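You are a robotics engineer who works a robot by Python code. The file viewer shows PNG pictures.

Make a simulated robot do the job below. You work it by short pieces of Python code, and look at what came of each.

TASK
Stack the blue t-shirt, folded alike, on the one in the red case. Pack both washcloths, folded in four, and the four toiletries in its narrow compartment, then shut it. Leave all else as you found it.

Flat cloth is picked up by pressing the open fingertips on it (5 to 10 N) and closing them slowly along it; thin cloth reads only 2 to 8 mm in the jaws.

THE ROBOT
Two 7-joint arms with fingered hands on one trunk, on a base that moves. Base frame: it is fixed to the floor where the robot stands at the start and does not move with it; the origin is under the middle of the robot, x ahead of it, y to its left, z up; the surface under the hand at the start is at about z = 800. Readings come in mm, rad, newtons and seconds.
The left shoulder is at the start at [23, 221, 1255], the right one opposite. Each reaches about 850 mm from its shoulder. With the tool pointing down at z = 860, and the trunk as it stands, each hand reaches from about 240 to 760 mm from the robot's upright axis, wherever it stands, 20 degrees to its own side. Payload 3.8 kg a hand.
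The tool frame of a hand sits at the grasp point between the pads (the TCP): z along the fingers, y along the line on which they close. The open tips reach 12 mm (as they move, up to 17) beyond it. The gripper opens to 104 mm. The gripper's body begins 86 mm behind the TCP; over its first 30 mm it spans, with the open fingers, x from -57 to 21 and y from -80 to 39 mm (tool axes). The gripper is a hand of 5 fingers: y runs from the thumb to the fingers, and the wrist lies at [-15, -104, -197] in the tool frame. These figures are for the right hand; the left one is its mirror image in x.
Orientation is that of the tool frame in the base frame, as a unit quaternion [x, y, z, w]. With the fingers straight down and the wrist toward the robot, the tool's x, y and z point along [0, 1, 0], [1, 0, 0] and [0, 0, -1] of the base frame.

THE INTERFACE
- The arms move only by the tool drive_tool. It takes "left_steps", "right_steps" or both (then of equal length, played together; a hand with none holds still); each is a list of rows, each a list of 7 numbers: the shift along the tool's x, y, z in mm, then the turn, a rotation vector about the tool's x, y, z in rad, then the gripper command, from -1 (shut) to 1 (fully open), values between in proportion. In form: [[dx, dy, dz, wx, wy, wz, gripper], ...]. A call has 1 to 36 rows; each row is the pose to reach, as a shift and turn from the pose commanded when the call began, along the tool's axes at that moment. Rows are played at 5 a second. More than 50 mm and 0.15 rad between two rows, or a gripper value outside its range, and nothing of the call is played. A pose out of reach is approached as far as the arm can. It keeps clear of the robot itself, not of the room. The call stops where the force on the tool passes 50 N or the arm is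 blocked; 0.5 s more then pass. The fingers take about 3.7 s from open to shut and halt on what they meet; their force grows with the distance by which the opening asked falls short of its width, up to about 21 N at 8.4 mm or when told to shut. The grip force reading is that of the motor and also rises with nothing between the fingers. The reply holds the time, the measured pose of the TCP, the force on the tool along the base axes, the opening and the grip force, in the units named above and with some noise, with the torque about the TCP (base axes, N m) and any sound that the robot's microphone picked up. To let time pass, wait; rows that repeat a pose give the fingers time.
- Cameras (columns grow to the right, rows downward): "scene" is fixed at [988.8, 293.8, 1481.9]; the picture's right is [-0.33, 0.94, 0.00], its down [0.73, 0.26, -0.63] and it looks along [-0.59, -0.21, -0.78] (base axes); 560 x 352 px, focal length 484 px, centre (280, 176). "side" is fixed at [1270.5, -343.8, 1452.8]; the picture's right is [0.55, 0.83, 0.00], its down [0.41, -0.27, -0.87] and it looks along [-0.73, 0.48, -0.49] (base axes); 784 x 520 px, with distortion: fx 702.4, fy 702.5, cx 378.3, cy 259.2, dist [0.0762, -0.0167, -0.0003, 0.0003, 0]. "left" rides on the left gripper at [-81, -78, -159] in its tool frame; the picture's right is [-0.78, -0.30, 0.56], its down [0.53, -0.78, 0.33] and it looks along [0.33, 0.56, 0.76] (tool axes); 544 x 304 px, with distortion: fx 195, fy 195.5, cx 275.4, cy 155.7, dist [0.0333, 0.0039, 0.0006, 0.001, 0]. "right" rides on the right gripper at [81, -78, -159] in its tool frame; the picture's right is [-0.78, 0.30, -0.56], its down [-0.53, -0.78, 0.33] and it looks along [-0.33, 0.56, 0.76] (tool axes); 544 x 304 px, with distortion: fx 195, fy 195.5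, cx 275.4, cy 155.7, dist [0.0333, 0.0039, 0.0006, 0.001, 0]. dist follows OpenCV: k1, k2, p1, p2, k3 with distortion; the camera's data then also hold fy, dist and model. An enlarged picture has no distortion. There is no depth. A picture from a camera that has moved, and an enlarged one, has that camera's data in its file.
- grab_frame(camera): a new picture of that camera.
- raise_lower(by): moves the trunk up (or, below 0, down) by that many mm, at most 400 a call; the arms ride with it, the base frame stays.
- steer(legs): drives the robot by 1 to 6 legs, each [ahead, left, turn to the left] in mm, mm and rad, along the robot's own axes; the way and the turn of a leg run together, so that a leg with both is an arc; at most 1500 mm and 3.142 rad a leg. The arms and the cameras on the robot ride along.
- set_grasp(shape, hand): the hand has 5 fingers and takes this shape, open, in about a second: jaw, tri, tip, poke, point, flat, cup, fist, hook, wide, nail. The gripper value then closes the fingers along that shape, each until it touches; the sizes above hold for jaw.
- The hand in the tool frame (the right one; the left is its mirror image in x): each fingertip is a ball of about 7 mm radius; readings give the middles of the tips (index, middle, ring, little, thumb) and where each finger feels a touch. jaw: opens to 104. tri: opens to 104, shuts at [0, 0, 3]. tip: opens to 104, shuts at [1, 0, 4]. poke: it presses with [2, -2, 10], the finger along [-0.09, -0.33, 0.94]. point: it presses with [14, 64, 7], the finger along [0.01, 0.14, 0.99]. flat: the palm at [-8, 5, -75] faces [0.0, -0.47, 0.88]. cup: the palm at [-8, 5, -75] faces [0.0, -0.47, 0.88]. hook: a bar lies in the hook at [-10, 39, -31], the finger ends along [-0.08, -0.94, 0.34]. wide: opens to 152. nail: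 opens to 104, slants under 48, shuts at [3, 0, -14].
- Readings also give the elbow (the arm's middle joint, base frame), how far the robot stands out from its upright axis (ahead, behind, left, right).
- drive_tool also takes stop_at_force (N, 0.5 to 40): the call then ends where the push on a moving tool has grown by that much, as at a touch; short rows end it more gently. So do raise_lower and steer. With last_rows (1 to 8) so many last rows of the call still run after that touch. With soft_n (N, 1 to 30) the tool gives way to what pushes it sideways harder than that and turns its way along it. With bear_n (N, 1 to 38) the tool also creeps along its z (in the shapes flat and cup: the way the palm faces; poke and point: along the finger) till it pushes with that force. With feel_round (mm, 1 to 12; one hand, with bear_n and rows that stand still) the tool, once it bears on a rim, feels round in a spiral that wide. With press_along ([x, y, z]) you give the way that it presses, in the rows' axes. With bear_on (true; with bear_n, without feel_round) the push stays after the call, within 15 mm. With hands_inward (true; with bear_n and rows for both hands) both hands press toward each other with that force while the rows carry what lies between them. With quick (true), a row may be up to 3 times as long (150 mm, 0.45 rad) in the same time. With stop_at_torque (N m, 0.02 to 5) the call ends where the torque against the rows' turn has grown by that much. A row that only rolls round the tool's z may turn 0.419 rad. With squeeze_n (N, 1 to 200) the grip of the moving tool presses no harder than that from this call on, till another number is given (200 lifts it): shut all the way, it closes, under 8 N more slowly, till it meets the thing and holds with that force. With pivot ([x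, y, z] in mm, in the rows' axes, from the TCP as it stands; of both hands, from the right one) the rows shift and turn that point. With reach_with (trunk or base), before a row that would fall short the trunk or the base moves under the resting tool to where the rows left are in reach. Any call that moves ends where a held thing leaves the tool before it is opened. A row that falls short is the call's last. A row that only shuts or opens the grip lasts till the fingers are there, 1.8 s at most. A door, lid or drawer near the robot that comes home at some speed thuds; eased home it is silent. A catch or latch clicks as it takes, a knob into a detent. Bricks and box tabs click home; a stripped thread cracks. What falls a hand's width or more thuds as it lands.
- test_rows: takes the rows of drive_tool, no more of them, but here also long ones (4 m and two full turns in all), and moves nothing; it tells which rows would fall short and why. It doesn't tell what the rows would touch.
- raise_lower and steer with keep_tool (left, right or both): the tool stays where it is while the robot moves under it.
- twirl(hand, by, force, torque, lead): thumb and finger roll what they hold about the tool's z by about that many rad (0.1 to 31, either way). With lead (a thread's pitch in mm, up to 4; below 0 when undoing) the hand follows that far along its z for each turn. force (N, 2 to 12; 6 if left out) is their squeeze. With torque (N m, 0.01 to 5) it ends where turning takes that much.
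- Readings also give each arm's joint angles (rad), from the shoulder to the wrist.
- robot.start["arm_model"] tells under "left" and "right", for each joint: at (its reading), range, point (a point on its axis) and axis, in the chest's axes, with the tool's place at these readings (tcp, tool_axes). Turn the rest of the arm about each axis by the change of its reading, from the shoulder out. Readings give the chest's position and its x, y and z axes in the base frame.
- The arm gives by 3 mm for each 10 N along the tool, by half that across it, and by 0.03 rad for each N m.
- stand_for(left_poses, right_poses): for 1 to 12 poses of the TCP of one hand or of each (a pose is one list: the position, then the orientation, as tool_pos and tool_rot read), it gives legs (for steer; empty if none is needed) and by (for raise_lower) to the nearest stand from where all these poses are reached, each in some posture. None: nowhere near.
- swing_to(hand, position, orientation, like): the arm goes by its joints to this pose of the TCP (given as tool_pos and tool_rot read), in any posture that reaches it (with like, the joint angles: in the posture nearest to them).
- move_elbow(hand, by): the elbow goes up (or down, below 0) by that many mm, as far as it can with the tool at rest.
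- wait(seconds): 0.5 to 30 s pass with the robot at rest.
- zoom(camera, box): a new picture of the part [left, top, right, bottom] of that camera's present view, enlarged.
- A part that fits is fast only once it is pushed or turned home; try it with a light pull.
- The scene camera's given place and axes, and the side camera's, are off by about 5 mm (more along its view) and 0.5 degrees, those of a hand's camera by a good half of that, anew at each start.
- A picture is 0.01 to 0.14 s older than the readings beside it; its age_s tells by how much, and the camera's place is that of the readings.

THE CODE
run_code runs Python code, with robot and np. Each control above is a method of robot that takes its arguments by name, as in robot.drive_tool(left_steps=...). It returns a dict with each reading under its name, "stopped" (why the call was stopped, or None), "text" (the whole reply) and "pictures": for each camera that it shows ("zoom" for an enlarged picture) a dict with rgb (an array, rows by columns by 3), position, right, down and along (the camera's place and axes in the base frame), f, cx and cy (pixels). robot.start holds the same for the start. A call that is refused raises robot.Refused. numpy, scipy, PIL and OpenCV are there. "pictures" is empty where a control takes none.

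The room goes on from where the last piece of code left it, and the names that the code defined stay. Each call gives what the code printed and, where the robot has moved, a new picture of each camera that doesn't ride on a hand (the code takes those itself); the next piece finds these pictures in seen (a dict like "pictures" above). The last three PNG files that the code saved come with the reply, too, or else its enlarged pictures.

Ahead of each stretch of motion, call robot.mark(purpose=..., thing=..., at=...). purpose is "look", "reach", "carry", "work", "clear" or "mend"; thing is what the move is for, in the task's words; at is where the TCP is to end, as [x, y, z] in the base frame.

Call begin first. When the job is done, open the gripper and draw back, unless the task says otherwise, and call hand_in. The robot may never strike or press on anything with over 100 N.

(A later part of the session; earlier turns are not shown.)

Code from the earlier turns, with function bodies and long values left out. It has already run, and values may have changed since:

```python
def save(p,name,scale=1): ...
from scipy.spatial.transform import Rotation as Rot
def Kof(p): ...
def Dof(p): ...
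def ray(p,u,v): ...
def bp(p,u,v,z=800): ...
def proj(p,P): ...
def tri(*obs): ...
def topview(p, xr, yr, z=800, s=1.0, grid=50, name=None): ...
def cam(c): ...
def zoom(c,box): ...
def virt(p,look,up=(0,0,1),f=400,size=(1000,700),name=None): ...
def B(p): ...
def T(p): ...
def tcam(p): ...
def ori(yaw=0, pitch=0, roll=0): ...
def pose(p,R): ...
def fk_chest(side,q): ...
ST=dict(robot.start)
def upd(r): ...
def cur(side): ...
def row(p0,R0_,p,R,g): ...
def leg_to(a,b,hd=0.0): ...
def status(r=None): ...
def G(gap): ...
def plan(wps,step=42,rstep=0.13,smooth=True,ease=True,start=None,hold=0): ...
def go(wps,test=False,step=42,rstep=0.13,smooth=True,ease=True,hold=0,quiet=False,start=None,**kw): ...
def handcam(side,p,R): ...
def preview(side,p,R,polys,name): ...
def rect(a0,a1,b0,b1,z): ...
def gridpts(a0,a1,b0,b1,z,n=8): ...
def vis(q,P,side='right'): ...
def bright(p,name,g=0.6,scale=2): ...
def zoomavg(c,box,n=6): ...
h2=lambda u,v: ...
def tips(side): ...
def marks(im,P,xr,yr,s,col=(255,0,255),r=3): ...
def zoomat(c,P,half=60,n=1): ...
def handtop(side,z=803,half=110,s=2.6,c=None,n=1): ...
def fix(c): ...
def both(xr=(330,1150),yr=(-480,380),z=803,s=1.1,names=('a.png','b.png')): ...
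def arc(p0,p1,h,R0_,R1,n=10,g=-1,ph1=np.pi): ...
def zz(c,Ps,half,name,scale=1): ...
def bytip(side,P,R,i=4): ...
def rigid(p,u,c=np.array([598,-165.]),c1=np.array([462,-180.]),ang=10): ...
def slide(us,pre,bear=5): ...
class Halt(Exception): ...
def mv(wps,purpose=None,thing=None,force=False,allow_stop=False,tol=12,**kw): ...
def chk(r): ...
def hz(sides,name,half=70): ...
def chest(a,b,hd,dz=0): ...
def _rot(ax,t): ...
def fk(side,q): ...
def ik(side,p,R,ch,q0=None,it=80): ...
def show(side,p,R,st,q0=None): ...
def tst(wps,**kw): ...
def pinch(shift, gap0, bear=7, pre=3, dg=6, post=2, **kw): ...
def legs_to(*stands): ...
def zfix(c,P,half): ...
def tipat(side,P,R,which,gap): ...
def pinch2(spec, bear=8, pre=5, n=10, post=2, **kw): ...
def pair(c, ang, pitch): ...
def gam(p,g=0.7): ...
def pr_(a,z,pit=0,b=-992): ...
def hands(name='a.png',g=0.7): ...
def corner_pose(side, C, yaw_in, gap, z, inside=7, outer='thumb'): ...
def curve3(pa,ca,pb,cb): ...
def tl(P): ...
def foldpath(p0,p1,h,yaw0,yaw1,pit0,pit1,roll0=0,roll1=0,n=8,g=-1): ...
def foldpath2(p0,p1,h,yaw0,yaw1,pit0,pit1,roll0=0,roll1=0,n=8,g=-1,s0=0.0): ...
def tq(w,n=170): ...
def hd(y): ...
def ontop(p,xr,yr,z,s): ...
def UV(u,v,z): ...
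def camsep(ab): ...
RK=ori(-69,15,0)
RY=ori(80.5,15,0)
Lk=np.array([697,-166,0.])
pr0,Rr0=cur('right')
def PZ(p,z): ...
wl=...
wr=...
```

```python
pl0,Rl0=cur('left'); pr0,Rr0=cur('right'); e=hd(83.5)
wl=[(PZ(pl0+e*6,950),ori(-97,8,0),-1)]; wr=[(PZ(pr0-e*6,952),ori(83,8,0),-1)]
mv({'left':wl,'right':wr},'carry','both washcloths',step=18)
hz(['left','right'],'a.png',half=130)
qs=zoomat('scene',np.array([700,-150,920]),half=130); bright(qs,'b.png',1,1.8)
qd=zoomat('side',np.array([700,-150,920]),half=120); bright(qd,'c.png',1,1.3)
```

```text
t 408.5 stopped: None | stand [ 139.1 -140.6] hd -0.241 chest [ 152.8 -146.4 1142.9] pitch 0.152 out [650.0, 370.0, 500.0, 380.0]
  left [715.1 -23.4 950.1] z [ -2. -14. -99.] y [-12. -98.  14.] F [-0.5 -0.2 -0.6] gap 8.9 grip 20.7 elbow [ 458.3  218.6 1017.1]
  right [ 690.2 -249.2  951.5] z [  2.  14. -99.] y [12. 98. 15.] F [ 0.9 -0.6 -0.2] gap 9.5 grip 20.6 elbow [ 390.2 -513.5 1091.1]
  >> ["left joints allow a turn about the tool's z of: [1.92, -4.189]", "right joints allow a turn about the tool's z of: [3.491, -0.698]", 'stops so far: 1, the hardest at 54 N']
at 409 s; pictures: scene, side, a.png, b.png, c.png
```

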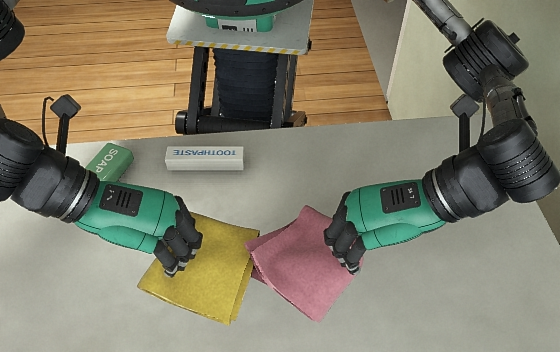

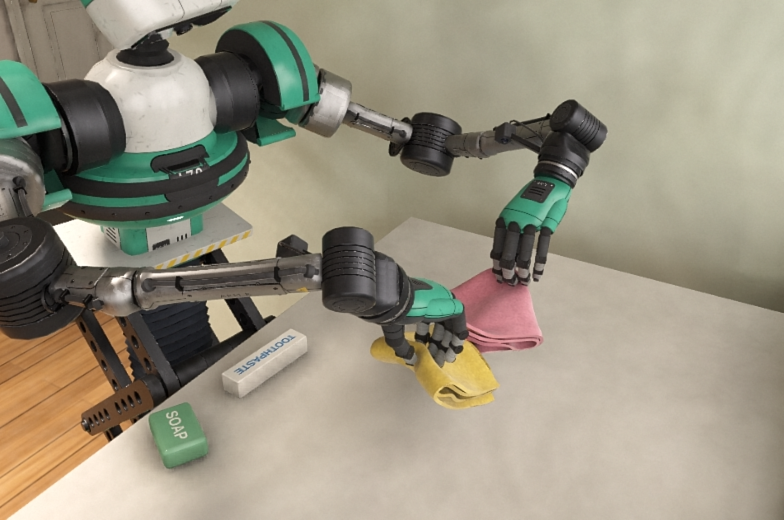

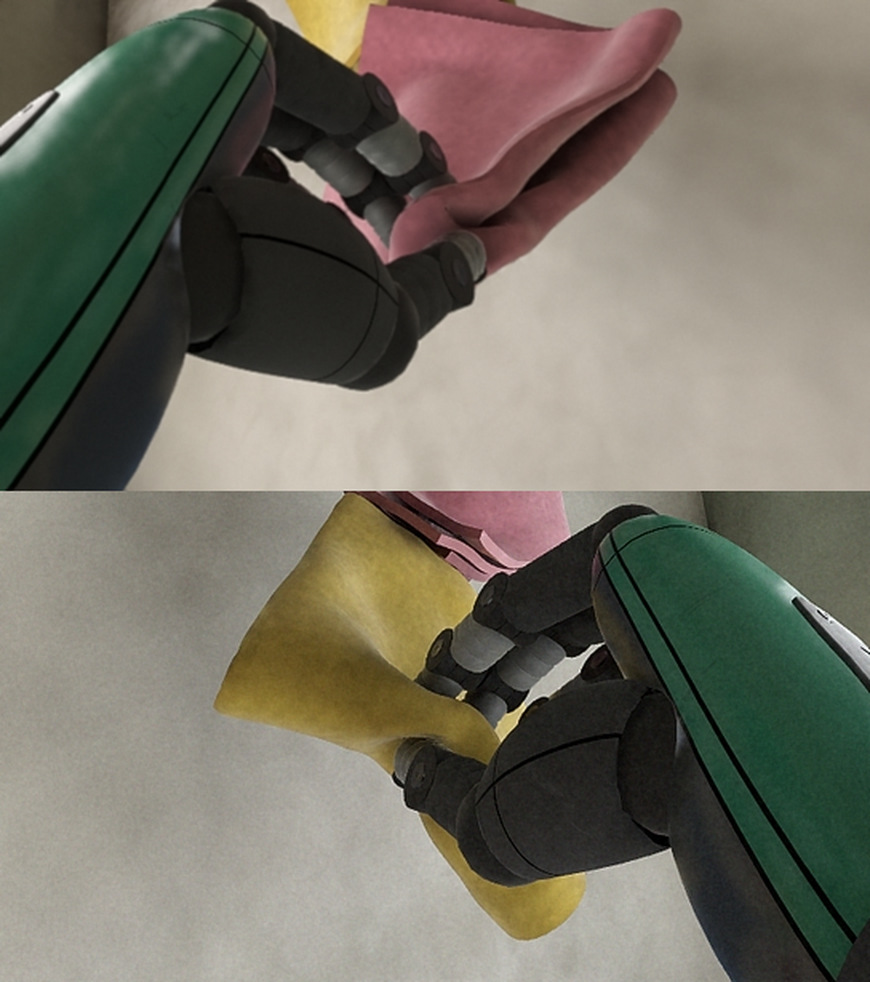

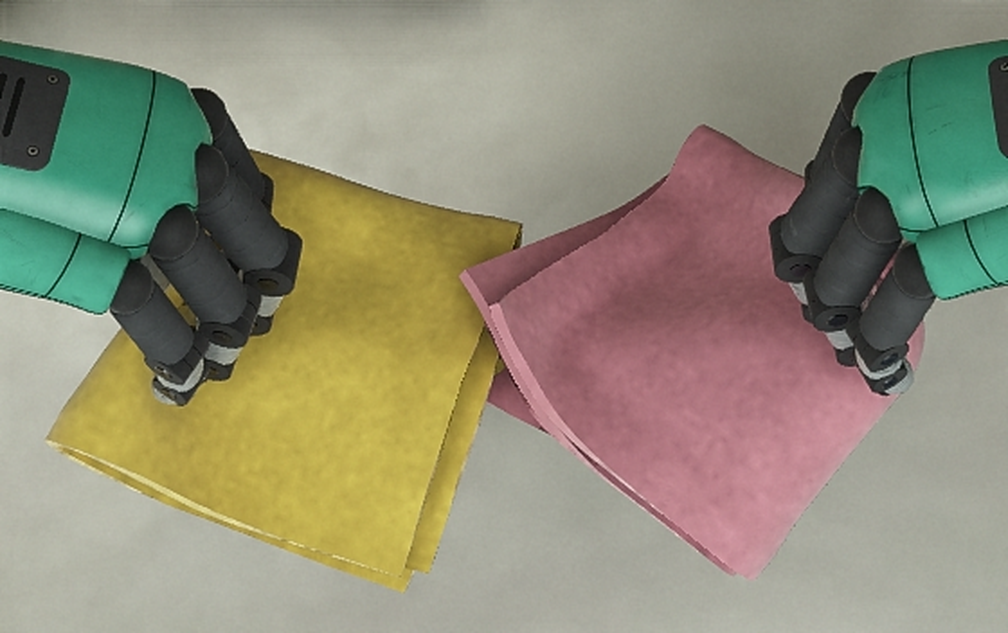

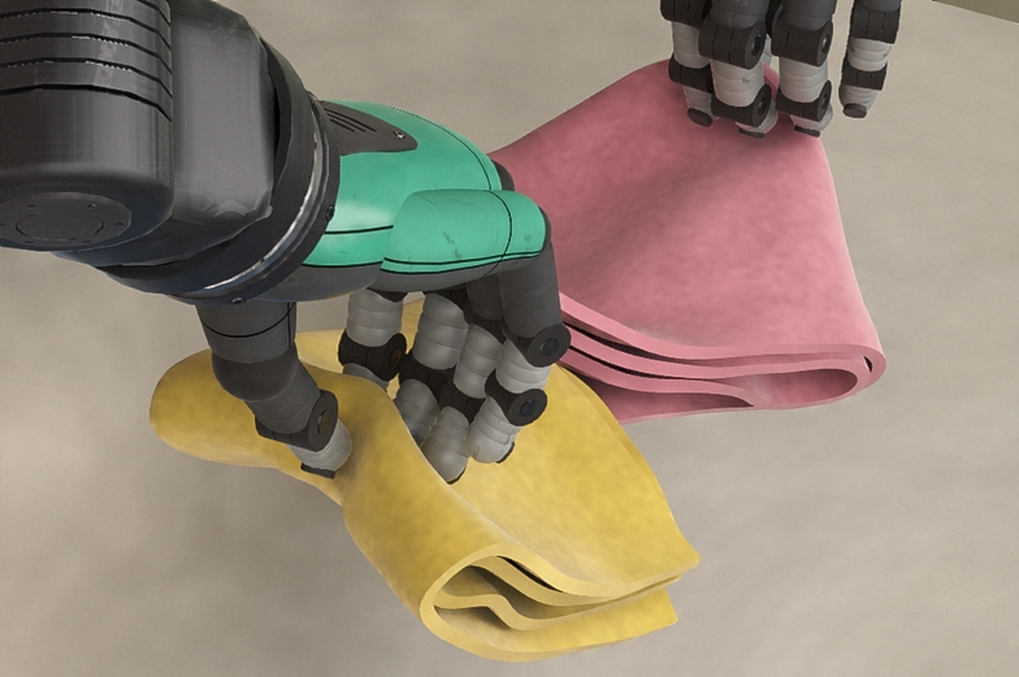

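```python
pl0,Rl0=cur('left'); pr0,Rr0=cur('right'); mid=(pl0+pr0)/2; e=(pl0-pr0); e[2]=0; SEP=np.linalg.norm(e); e/=SEP; nn=np.array([e[1],-e[0],0]); print(SEP,mid,np.degrees(np.arctan2(e[1],e[0])))
def rel(X): return np.round([(X-mid)@e,(X-mid)@nn,X[2]-mid[2]])
for n_,a_,b_ in [('pink far corner',(745,575),(883,365)),('yellow far-left top',(404,568),(698,562)),('yellow far-left bottom',(404,590),(676,618)),('yellow spine far',(48,440),(425,612))]:
    X,er=tri((qs,a_[0]/1.8,a_[1]/1.8),(qd,b_[0]/1.3,b_[1]/1.3)); print(n_,rel(X),er)
ql=zoomat('left',cur('left')[0],half=130); qr=zoomat('right',cur('right')[0],half=130)
X,er=tri((qs,703/1.8,126/1.8),(ql,672/1.6,14/1.6)); print('pink near top',rel(X),er)
X,er=tri((qs,521/1.8,224/1.8),(qr,346/1.6,(494-491)/1.6)); print('yellow near-left',rel(X),er)
X,er=tri((qd,152/1.3,405/1.3),(qr,217/1.6,(708-491)/1.6)); print('yellow spine near',rel(X),er)
hands('a.png')
```

```text
227.21014501997925 [ 702.6 -136.3  950.8] 83.70456405522603
pink far corner [ 65.  84. -46.] [1.5, 1.5]
yellow far-left top [-44.  80. -54.] [2.1, 2.1]
yellow far-left bottom [-46.  77. -76.] [0.8, 0.8]
yellow spine far [-154.   57.  -11.] [1.9, 1.9]
pink near top [ 55. -90. -42.] [0.4, 0.4]
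yellow near-left [ -9. -47. -38.] [3.1, 3.1]
yellow spine near [-126.  -56.  -16.] [2.5, 2.5]
at 409 s; pictures: a.png
```

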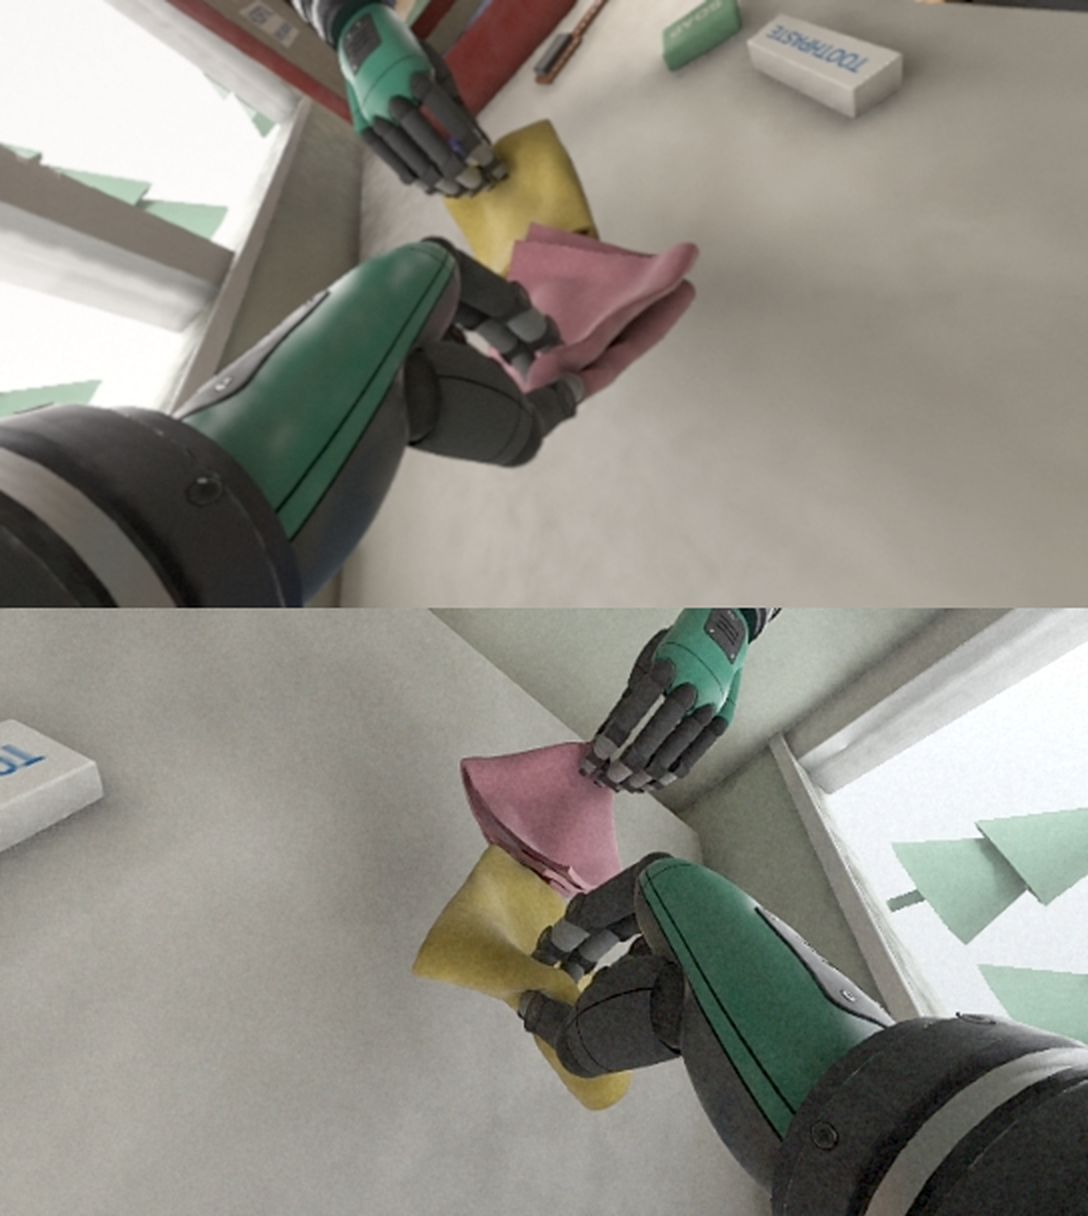

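```python
def pairpose(mid,ang,sep,pl,pr,rl=0,rr=0,gl=-1,gr=-1):
    e=hd(ang); mid=np.asarray(mid,float)
    return (mid+e*sep/2,ori(ang-180,pl,rl),gl),(mid-e*sep/2,ori(ang,pr,rr),gr)
def pairpath(L):
    W_=[pairpose(*x) for x in L]; return {'left':[x[0] for x in W_],'right':[x[1] for x in W_]}
STF=(113,-1140,-32)
# final pose over the compartment, expressed for the present stand
hd0=np.degrees(-0.241); st0=np.array([139.1,-140.6,0])
relv=Rot.from_euler('z',hd0-STF[2],degrees=True).apply(np.array([622,-1280,0])-np.array([STF[0],STF[1],0]))
midA=st0+relv; angA=hd0-STF[2]; print(midA,angA)
L=[]
for s in np.linspace(0,1,7)[1:]:
    m=mid*(1-s)+PZ(midA,1020)*s; m[2]=951+69*min(1,s*1.6)
    L.append((m,83.7*(1-s)+angA*s,228,8-26*s,8-16*s,6*s,0))
w=pairpath(L); print(tq(w,900))
qL=np.array(ST['left_joint angles']); qR=np.array(ST['right_joint angles'])
for l,r in zip(w['left'],w['right']):
    qL=show('left',l[0],l[1],(139,-141,hd0,-112),qL); qR=show('right',r[0],r[1],(139,-141,hd0,-112),qR)
l,r=pairpose((622,-1280,830),0,236,-18,-10,6,0)
show('left',l[0],l[1],STF+(-112,),qL); show('right',r[0],r[1],STF+(-112,),qR)
```

```text
[ 666.4 -114.7    0. ] 18.191717137347162
11 rows; every row is in reach
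left err 0 q [  66.   42.  -31.   73.   96. -103.  -69.] elbow [ 488.  191. 1041.] wrist [ 776.   84. 1160.] d 533
right err 0 q [ 90.  29. -75.  83. 106. -65. -37.] elbow [ 371. -544. 1106.] wrist [ 641. -363. 1156.] d 503
left err 0 q [  76.   37.  -36.   64.   92. -110.  -79.] elbow [ 510.  160. 1067.] wrist [ 800.   58. 1187.] d 558
right err 0 q [ 95.  33. -79.  95.  97. -61. -15.] elbow [ 360. -560. 1128.] wrist [ 597. -337. 1180.] d 462
left err 0 q [  86.   33.  -47.   55.   94. -113.  -91.] elbow [ 524.  138. 1103.] wrist [ 815.   28. 1212.] d 577
right err 0 q [100.  33. -82. 104.  90. -62.   7.] elbow [ 359. -561. 1152.] wrist [ 559. -305. 1203.] d 430
left err 0 q [  95.   31.  -61.   49.   99. -113. -103.] elbow [ 531.  121. 1138.] wrist [ 821.   -4. 1232.] d 588
right err 0 q [105.  30. -84. 108.  84. -66.  27.] elbow [ 365. -550. 1175.] wrist [ 528. -268. 1222.] d 411
left err 0 q [  99.   28.  -68.   48.   99. -113. -113.] elbow [ 533.  106. 1151.] wrist [ 819.  -34. 1237.] d 591
right err 0 q [109.  26. -86. 111.  80. -72.  46.] elbow [ 377. -530. 1192.] wrist [ 505. -229. 1226.] d 403
left err 0 q [  99.   26.  -69.   50.   97. -113. -123.] elbow [ 534.   98. 1154.] wrist [ 809.  -62. 1240.] d 588
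right err 0 q [111.  19. -87. 110.  79. -78.  61.] elbow [ 391. -501. 1206.] wrist [ 490. -188. 1230.] d 406
left err 0 q [  82.   27.  -74.   49.   92.  -95. -130.] elbow [  557. -1031.  1072.] wrist [  778. -1274.  1050.] d 589
right err 0 q [  96.   17. -104.  109.   58.  -65.   69.] elbow [  253. -1558.  1122.] wrist [  435. -1295.  1042.] d 410
at 409 s; pictures: scene, side
```

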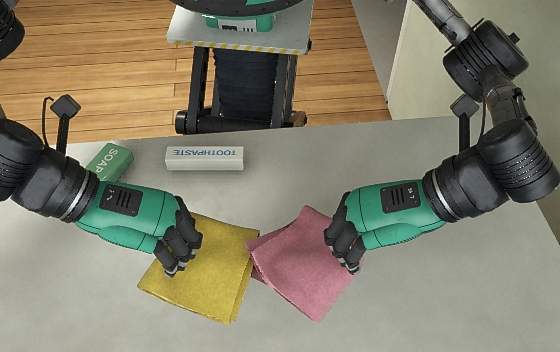

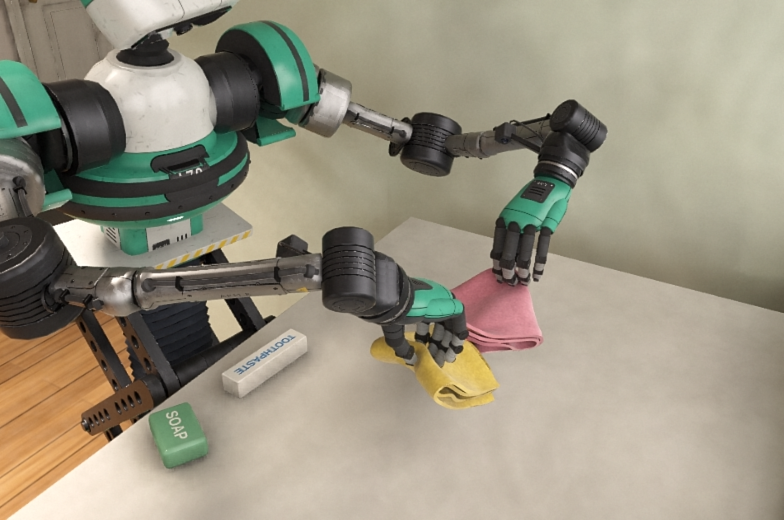

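```python
L=[]
for s in np.linspace(0,1,7)[1:]:
    m=mid*(1-s)+PZ(midA,1015)*s; m[2]=951+64*s
    L.append((m,83.7*(1-s)+angA*s,228,8-24*s,8-16*s,10*min(1,1.5*s),0))
w=pairpath(L); print(tq(w,900))
mv(w,'carry','both washcloths',step=25,rstep=0.085)
hands('a.png')
qs=zoomat('scene',midA+np.array([0,0,980]),half=130); bright(qs,'b.png',1,1.8)
qd=zoomat('side',midA+np.array([0,0,980]),half=130); bright(qd,'c.png',1,1.3)
```

```text
11 rows; every row is in reach
t 412.7 stopped: None | stand [ 139.1 -140.5] hd -0.241 chest [ 152.8 -146.2 1143. ] pitch 0.152 out [690.0, 370.0, 410.0, 360.0]
  left [ 775.2  -79.  1015. ] z [ 31.  -8. -95.] y [-91. -30. -27.] F [-2.2 -0.1  0.8] gap 5.5 grip 21.0 elbow [ 533.   103.6 1143.1]
  right [ 558.9 -149.5 1014.7] z [-13.  -5. -99.] y [ 94.  31. -14.] F [ 0.7 -0.7 -0.5] gap 7.4 grip 20.9 elbow [ 394.5 -500.3 1196.1]
  >> ["left joints allow a turn about the tool's z of: [0.873, -4.887]", "right joints allow a turn about the tool's z of: [2.094, -2.618]", 'stops so far: 1, the hardest at 54 N']
at 413 s; pictures: scene, side, a.png, b.png, c.png
```

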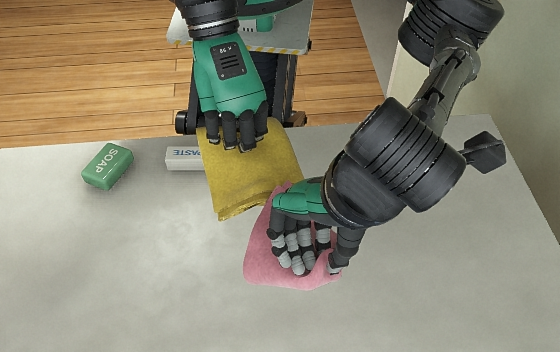

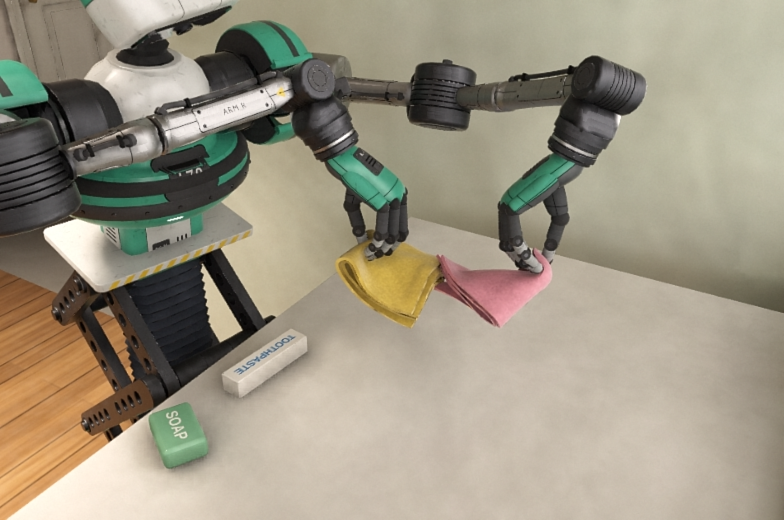

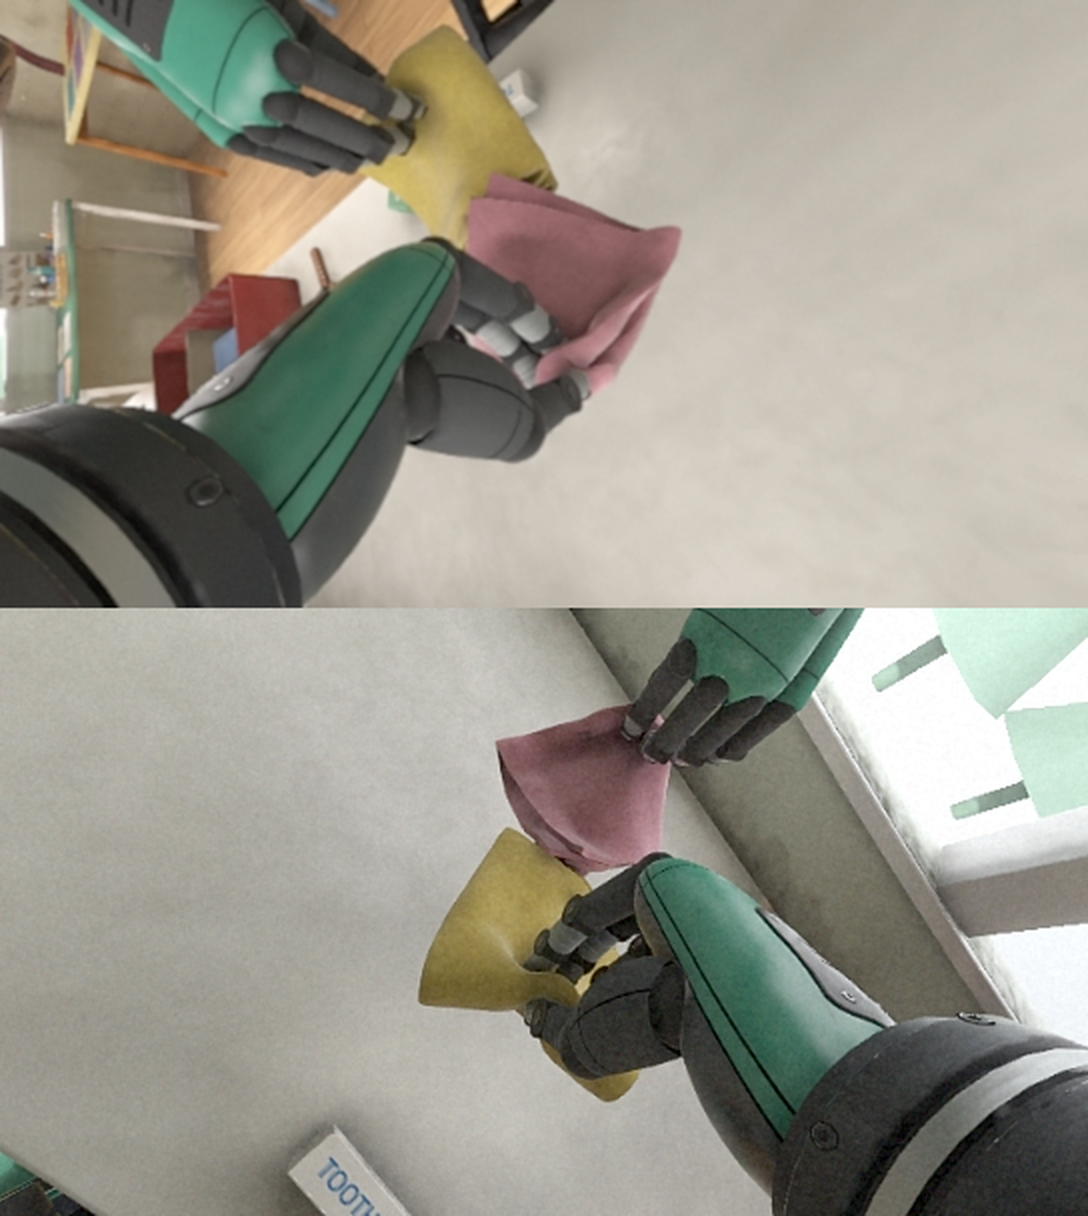

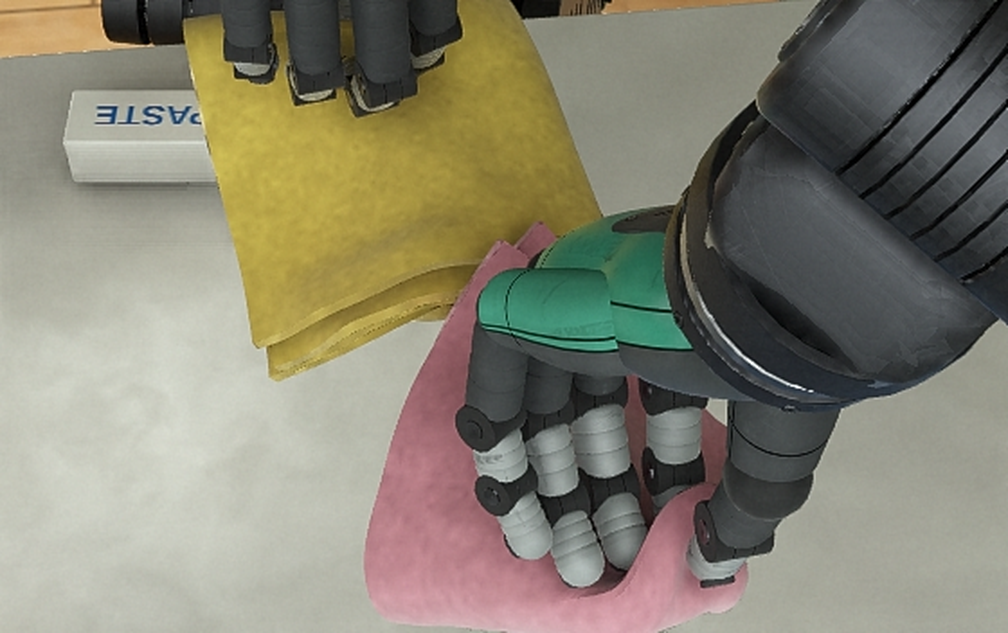

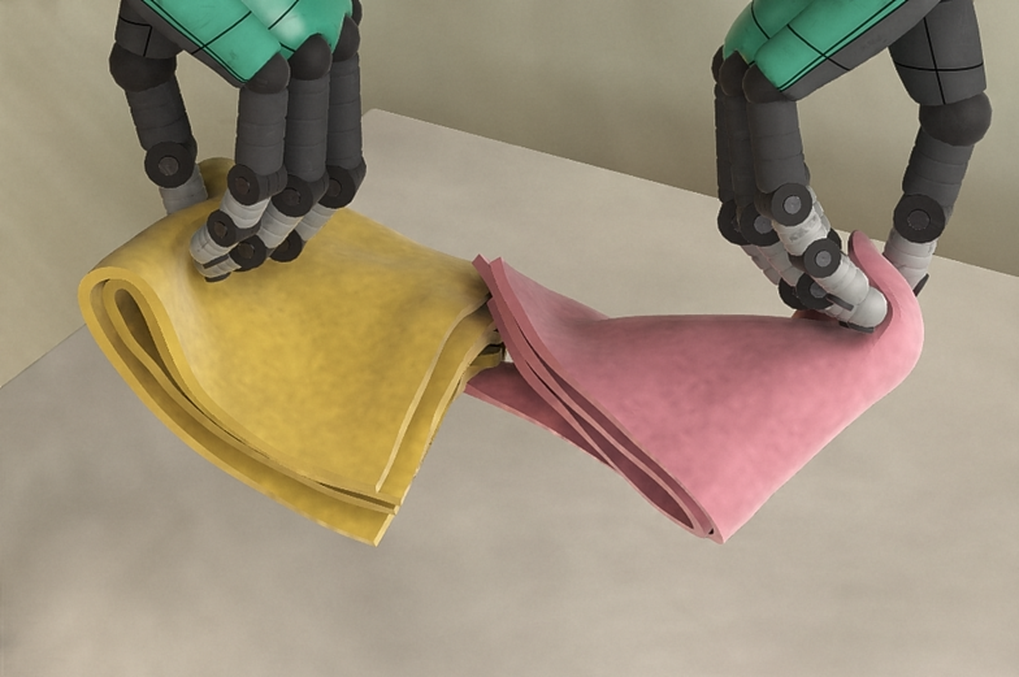

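```python
robot.mark(purpose='carry',thing='both washcloths',at=[float(x) for x in B((736,-1280,1015))])
r=upd(robot.steer(legs=legs_to((100,-640,-23),STF))); status(); print([l for l in r['text'].split('\n') if 'sound' in l or 'stop' in l])
cl,cr=hands('a.png')
```

```text
t 418.9 stopped: None | stand [  112.5 -1138.3] hd -0.564 chest [  123.5 -1150.5  1142.9] pitch 0.152 out [690.0, 350.0, 410.0, 340.0]
  left [  735.  -1283.3  1014.6] z [ 27. -17. -95.] y [-96.  -0. -27.] F [-2.   0.4  1.2] gap 4.9 grip 21.3 elbow [  562.9 -1033.   1142.9]
  right [  508.  -1282.   1014.5] z [-14.  -0. -99.] y [ 99.  -1. -14.] F [ 0.4 -1.1 -0.2] gap 7.4 grip 20.8 elbow [  241.  -1561.9  1196. ]
['stops so far: 1, the hardest at 54 N']
at 419 s; pictures: scene, side, a.png
```

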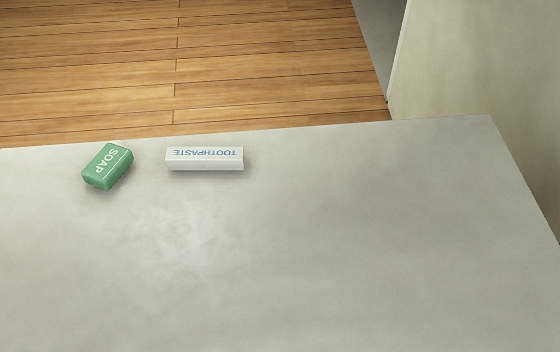

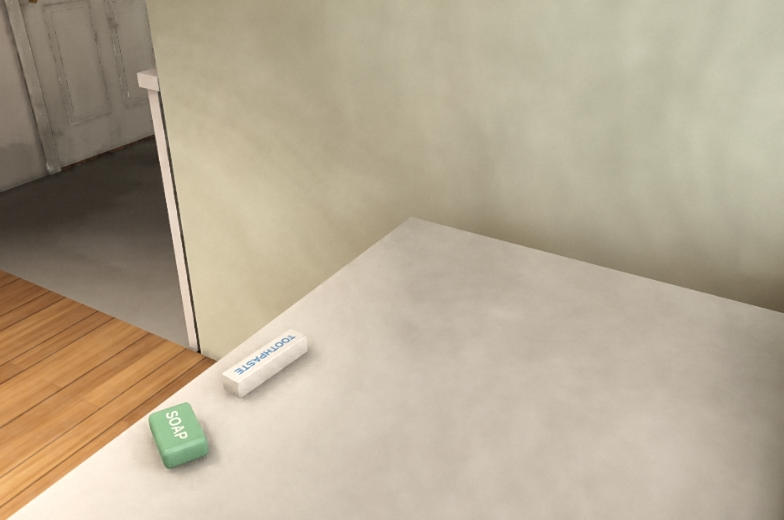

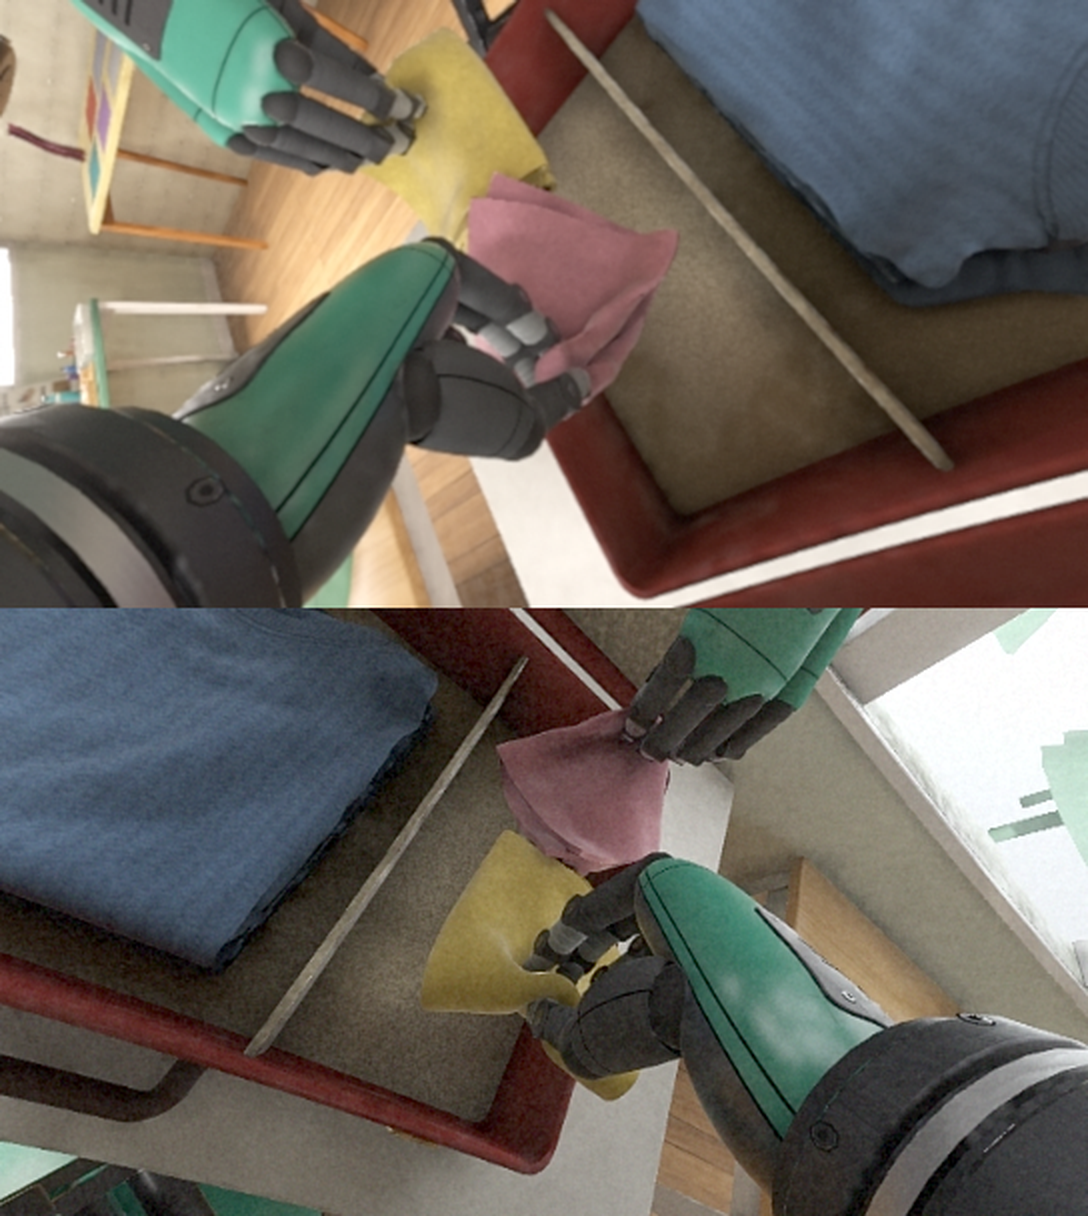

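```python
print('div front',tri((cl,550/2,12/2),(cr,253/2,444/2)),'div back',tri((cl,948/2,468/2),(cr,523/2,52/2)))
print('L: floor back-right',bp(cl,682/2,515/2,808),'floor right',bp(cl,605/2,395/2,808),'floor front',bp(cl,585/2,75/2,808),bp(cl,540/2,135/2,808),'rim outer',bp(cl,550/2,445/2,910),bp(cl,625/2,588/2,910),'back rim outer',bp(cl,800/2,550/2,910),bp(cl,1080/2,472/2,910))
print('R: floor right',bp(cr,487/2,(1118-608)/2,808),bp(cr,524/2,(1025-608)/2,808),'rim outer',bp(cr,553/2,(1160-608)/2,910),bp(cr,574/2,(1085-608)/2,910),'front outer',bp(cr,400/2,(1130-608)/2,910),bp(cr,5/2,(1005-608)/2,910),'front inner',bp(cr,400/2,(1092-608)/2,910))
print('pink left corner',tri((cl,677/2,232/2),(cr,497/2,(745-608)/2)))
print('yellow left far corner',tri((cl,548/2,172/2),(cr,510/2,(831-608)/2)),'yellow left spine',tri((cl,443/2,27/2),(cr,423/2,(1005-608)/2)))
topview(cl,(380,900),(-1420,-1120),z=890,s=2,name='a.png'); topview(cr,(380,900),(-1420,-1120),z=890,s=2,name='b.png')
```

```text
div front (array([  431. , -1184.9,   886.2]), [0.2, 0.2]) div back (array([  862. , -1179.5,   875.6]), [4.1, 4.1])
L: floor back-right [  853.  -1370.4   808. ] floor right [  727.8 -1376.3   808. ] floor front [  435.8 -1199.4   808. ] [  439.8 -1276.2   808. ] rim outer [  748.7 -1388.2   910. ] [  857.2 -1385.3   910. ] back rim outer [  866.4 -1263.6   910. ] [  866.2 -1149.1   910. ]
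R: floor right [  443.5 -1376.2   808. ] [  533.9 -1375.    808. ] rim outer [  438.5 -1389.2   910. ] [  490.1 -1386.6   910. ] front outer [  422.6 -1277.6   910. ] [  418.9 -1099.5   910. ] front inner [  440.7 -1266.7   910. ]
pink left corner (array([  686.6, -1203.5,   937.1]), [3.0, 3.0])
yellow left far corner (array([  608.2, -1239.6,   965.9]), [2.7, 2.7]) yellow left spine (array([  480.3, -1237.7,   992.8]), [0.9, 0.9])
at 419 s; pictures: a.png, b.png
```

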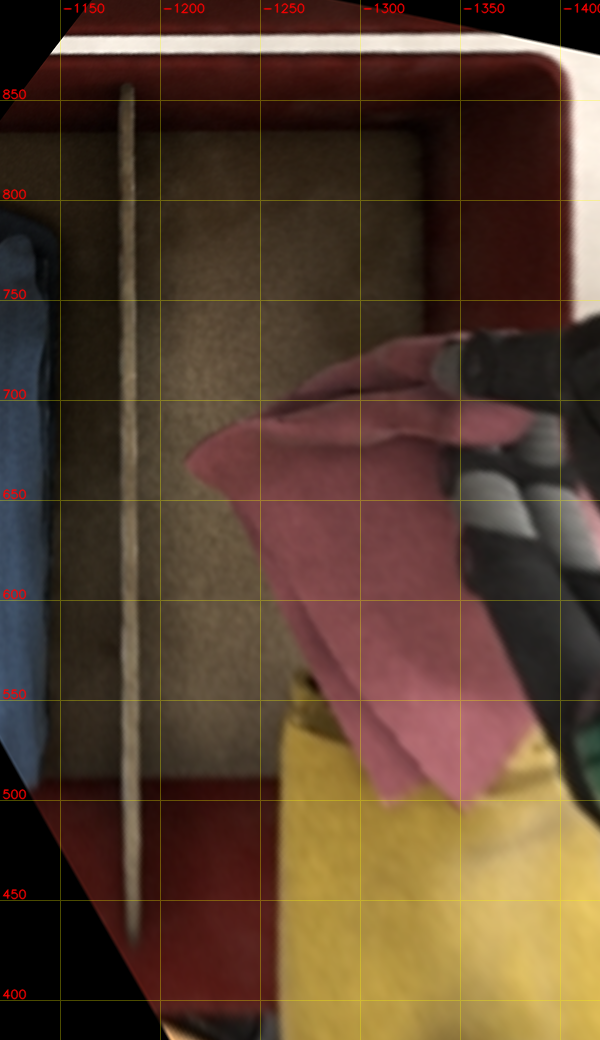

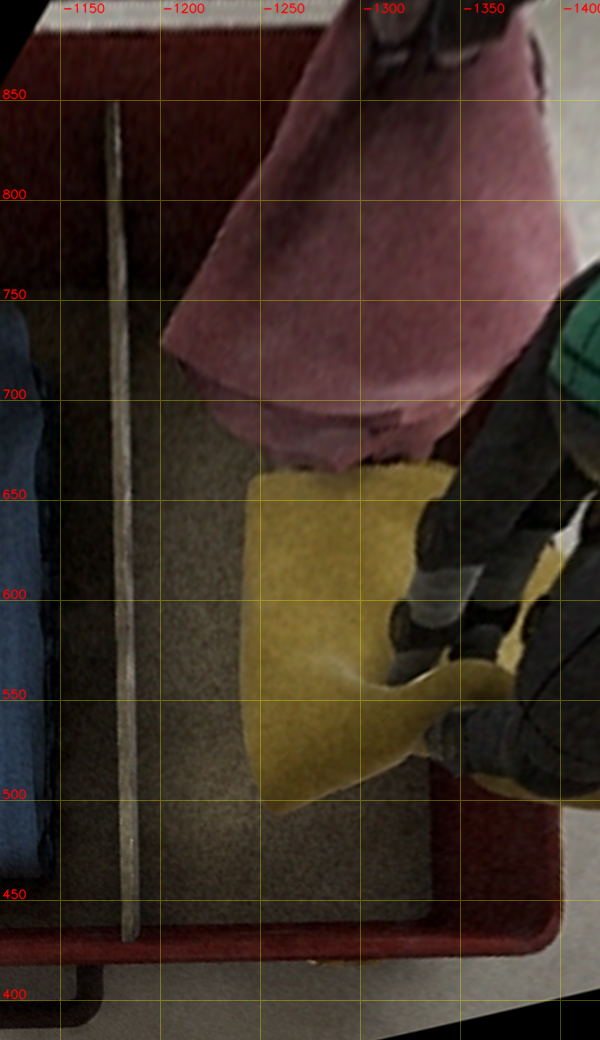

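```python
mid=np.array([667.05,-114.25,1014.8]); e=hd(18.05); nn=np.array([e[1],-e[0],0])
for n_,a_,b_ in [('pink right corner',(374,605),(722,541)),('yellow right bottom',(274,378),(377,545)),('yellow right top',(254,346),(378,490))]:
    X,er=tri((qs,a_[0]/1.8,a_[1]/1.8),(qd,b_[0]/1.3,b_[1]/1.3)); print(n_,rel(X),er)
L=[((624,-1282,960),0,228,-16,-9,7,0),((626,-1280,900),0,228,-16,-10,3,0)]
w=pairpath(L); print(tq(w,600))
L2=L+[((628,-1279,835),0,246,-16,-10,3,0)]; print(tq(pairpath(L2),600))
```

```text
pink right corner [ 74.  76. -51.] [3.6, 3.6]
yellow right bottom [-34.  74. -73.] [1.3, 1.3]
yellow right top [-33.  78. -49.] [0.8, 0.8]
4 rows; every row is in reach
6 rows; every row is in reach
at 419 s; pictures: scene, side
```

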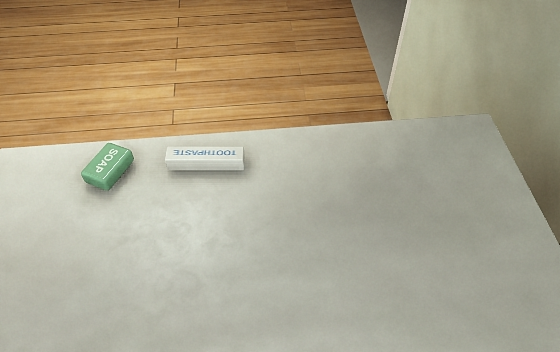

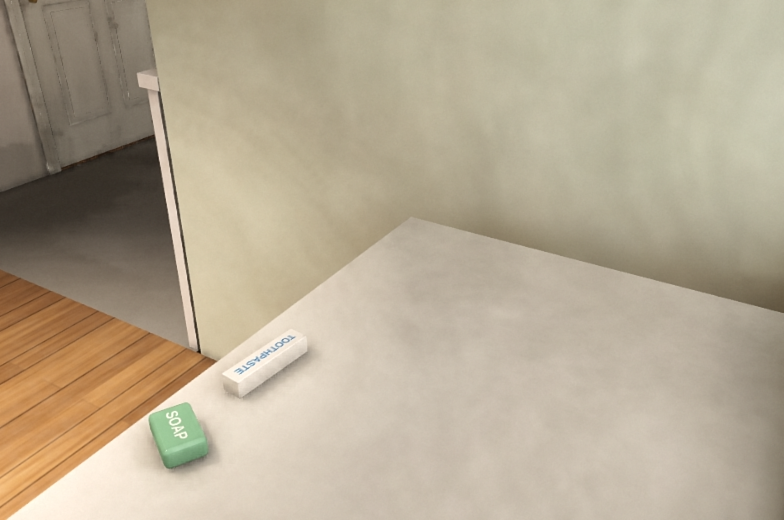

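```python
L=[((623,-1280,960),0,228,-15,-9,6,0),((625,-1279,885),0,228,-14,-9,2,0)]
w=pairpath(L); mv(w,'carry','both washcloths',step=25,stop_at_force=None) if False else mv(w,'carry','both washcloths',step=22)
cl,cr=hands('a.png')
```

```text
t 420.9 stopped: None | stand [  112.5 -1137.9] hd -0.564 chest [  123.3 -1149.6  1143.2] pitch 0.152 out [710.0, 350.0, 380.0, 340.0]
  left [  738.5 -1278.    884.9] z [ 24.  -4. -97.] y [-97.  -0. -24.] F [-2.6  0.3  0.5] gap 4.9 grip 20.8 elbow [  555.6 -1056.2  1094.1]
  right [  510.4 -1277.4   885.3] z [-15.  -0. -99.] y [ 99.  -0. -15.] F [ 0.7 -1.  -0.3] gap 7.2 grip 21.0 elbow [  250.4 -1560.7  1134.9]
  >> ["left joints allow a turn about the tool's z of: [0.873, -3.84]", "right joints allow a turn about the tool's z of: [2.094, -2.793]", 'stops so far: 1, the hardest at 54 N']
at 421 s; pictures: scene, side, a.png
```

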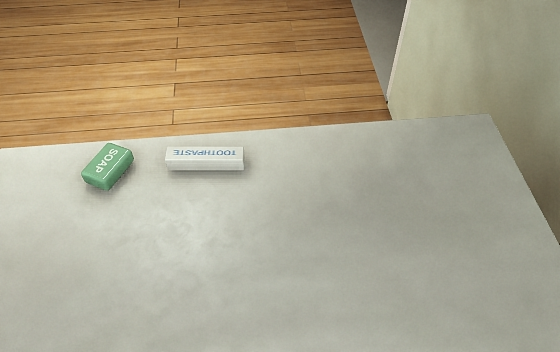

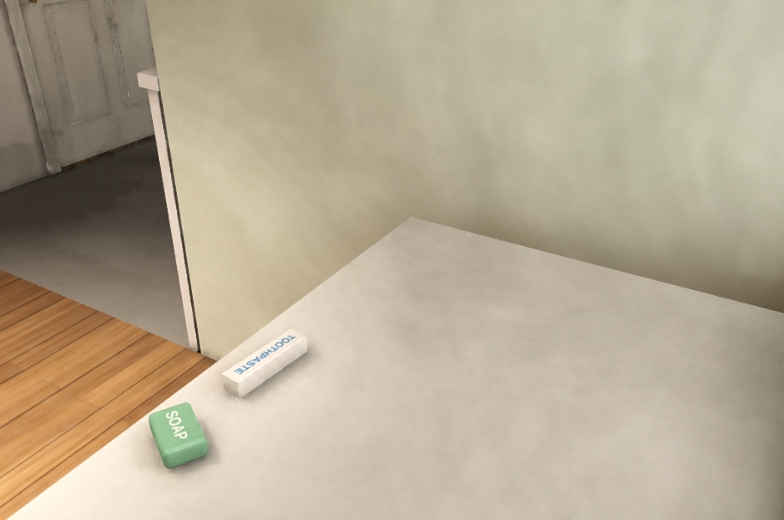

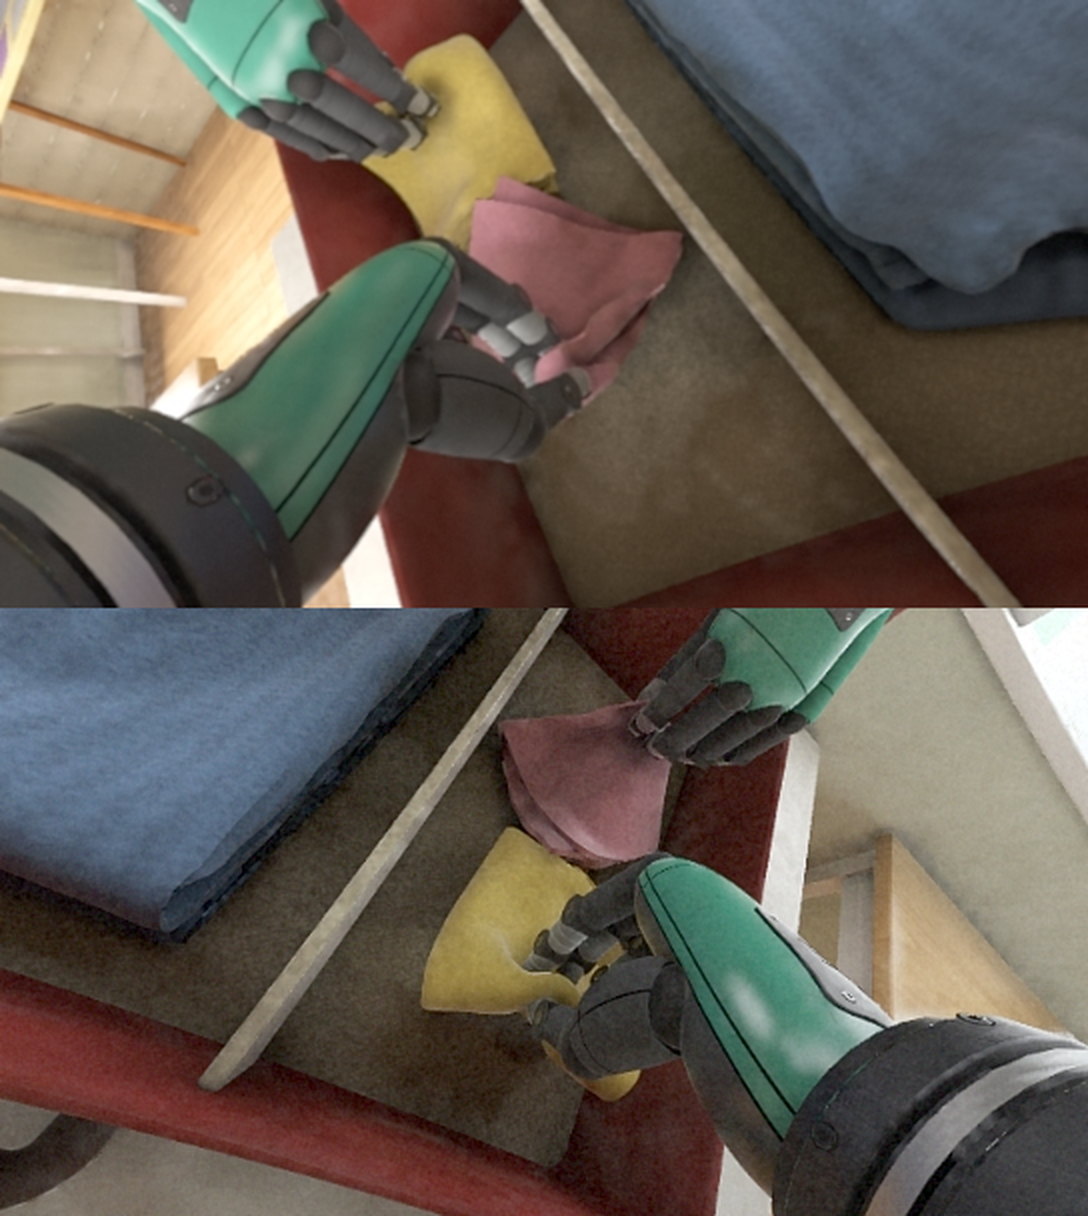

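```python
w={'left':[(np.array([742,-1278,831.]),ori(-180,-10,2),-1)],'right':[(np.array([510,-1276,838.]),ori(0,-7,0),-1)]}
print(tq(w,500))
mv(w,'carry','both washcloths',step=12,allow_stop=True,stop_at_force=8)
cl,cr=hands('a.png')
```

```text
2 rows; every row is in reach
t 423.8 stopped: None | stand [  112.5 -1137.9] hd -0.564 chest [  122.9 -1150.   1142.2] pitch 0.152 out [720.0, 350.0, 340.0, 340.0]
  left [  741.4 -1277.9   833.3] z [ 17.  -3. -98.] y [-99.   0. -17.] F [-0.5  0.2  4.5] gap 4.8 grip 21.1 elbow [  525.1 -1131.6  1096. ]
  right [  509.6 -1277.    838.1] z [-13.  -0. -99.] y [ 99.   0. -13.] F [0.4 0.1 0.9] gap 7.4 grip 21.1 elbow [  251.2 -1558.8  1113. ]
  >> ["left joints allow a turn about the tool's z of: [0.0, 0.0]", "right joints allow a turn about the tool's z of: [0.873, -2.793]", 'stops so far: 1, the hardest at 54 N']
at 424 s; pictures: scene, side, a.png
```

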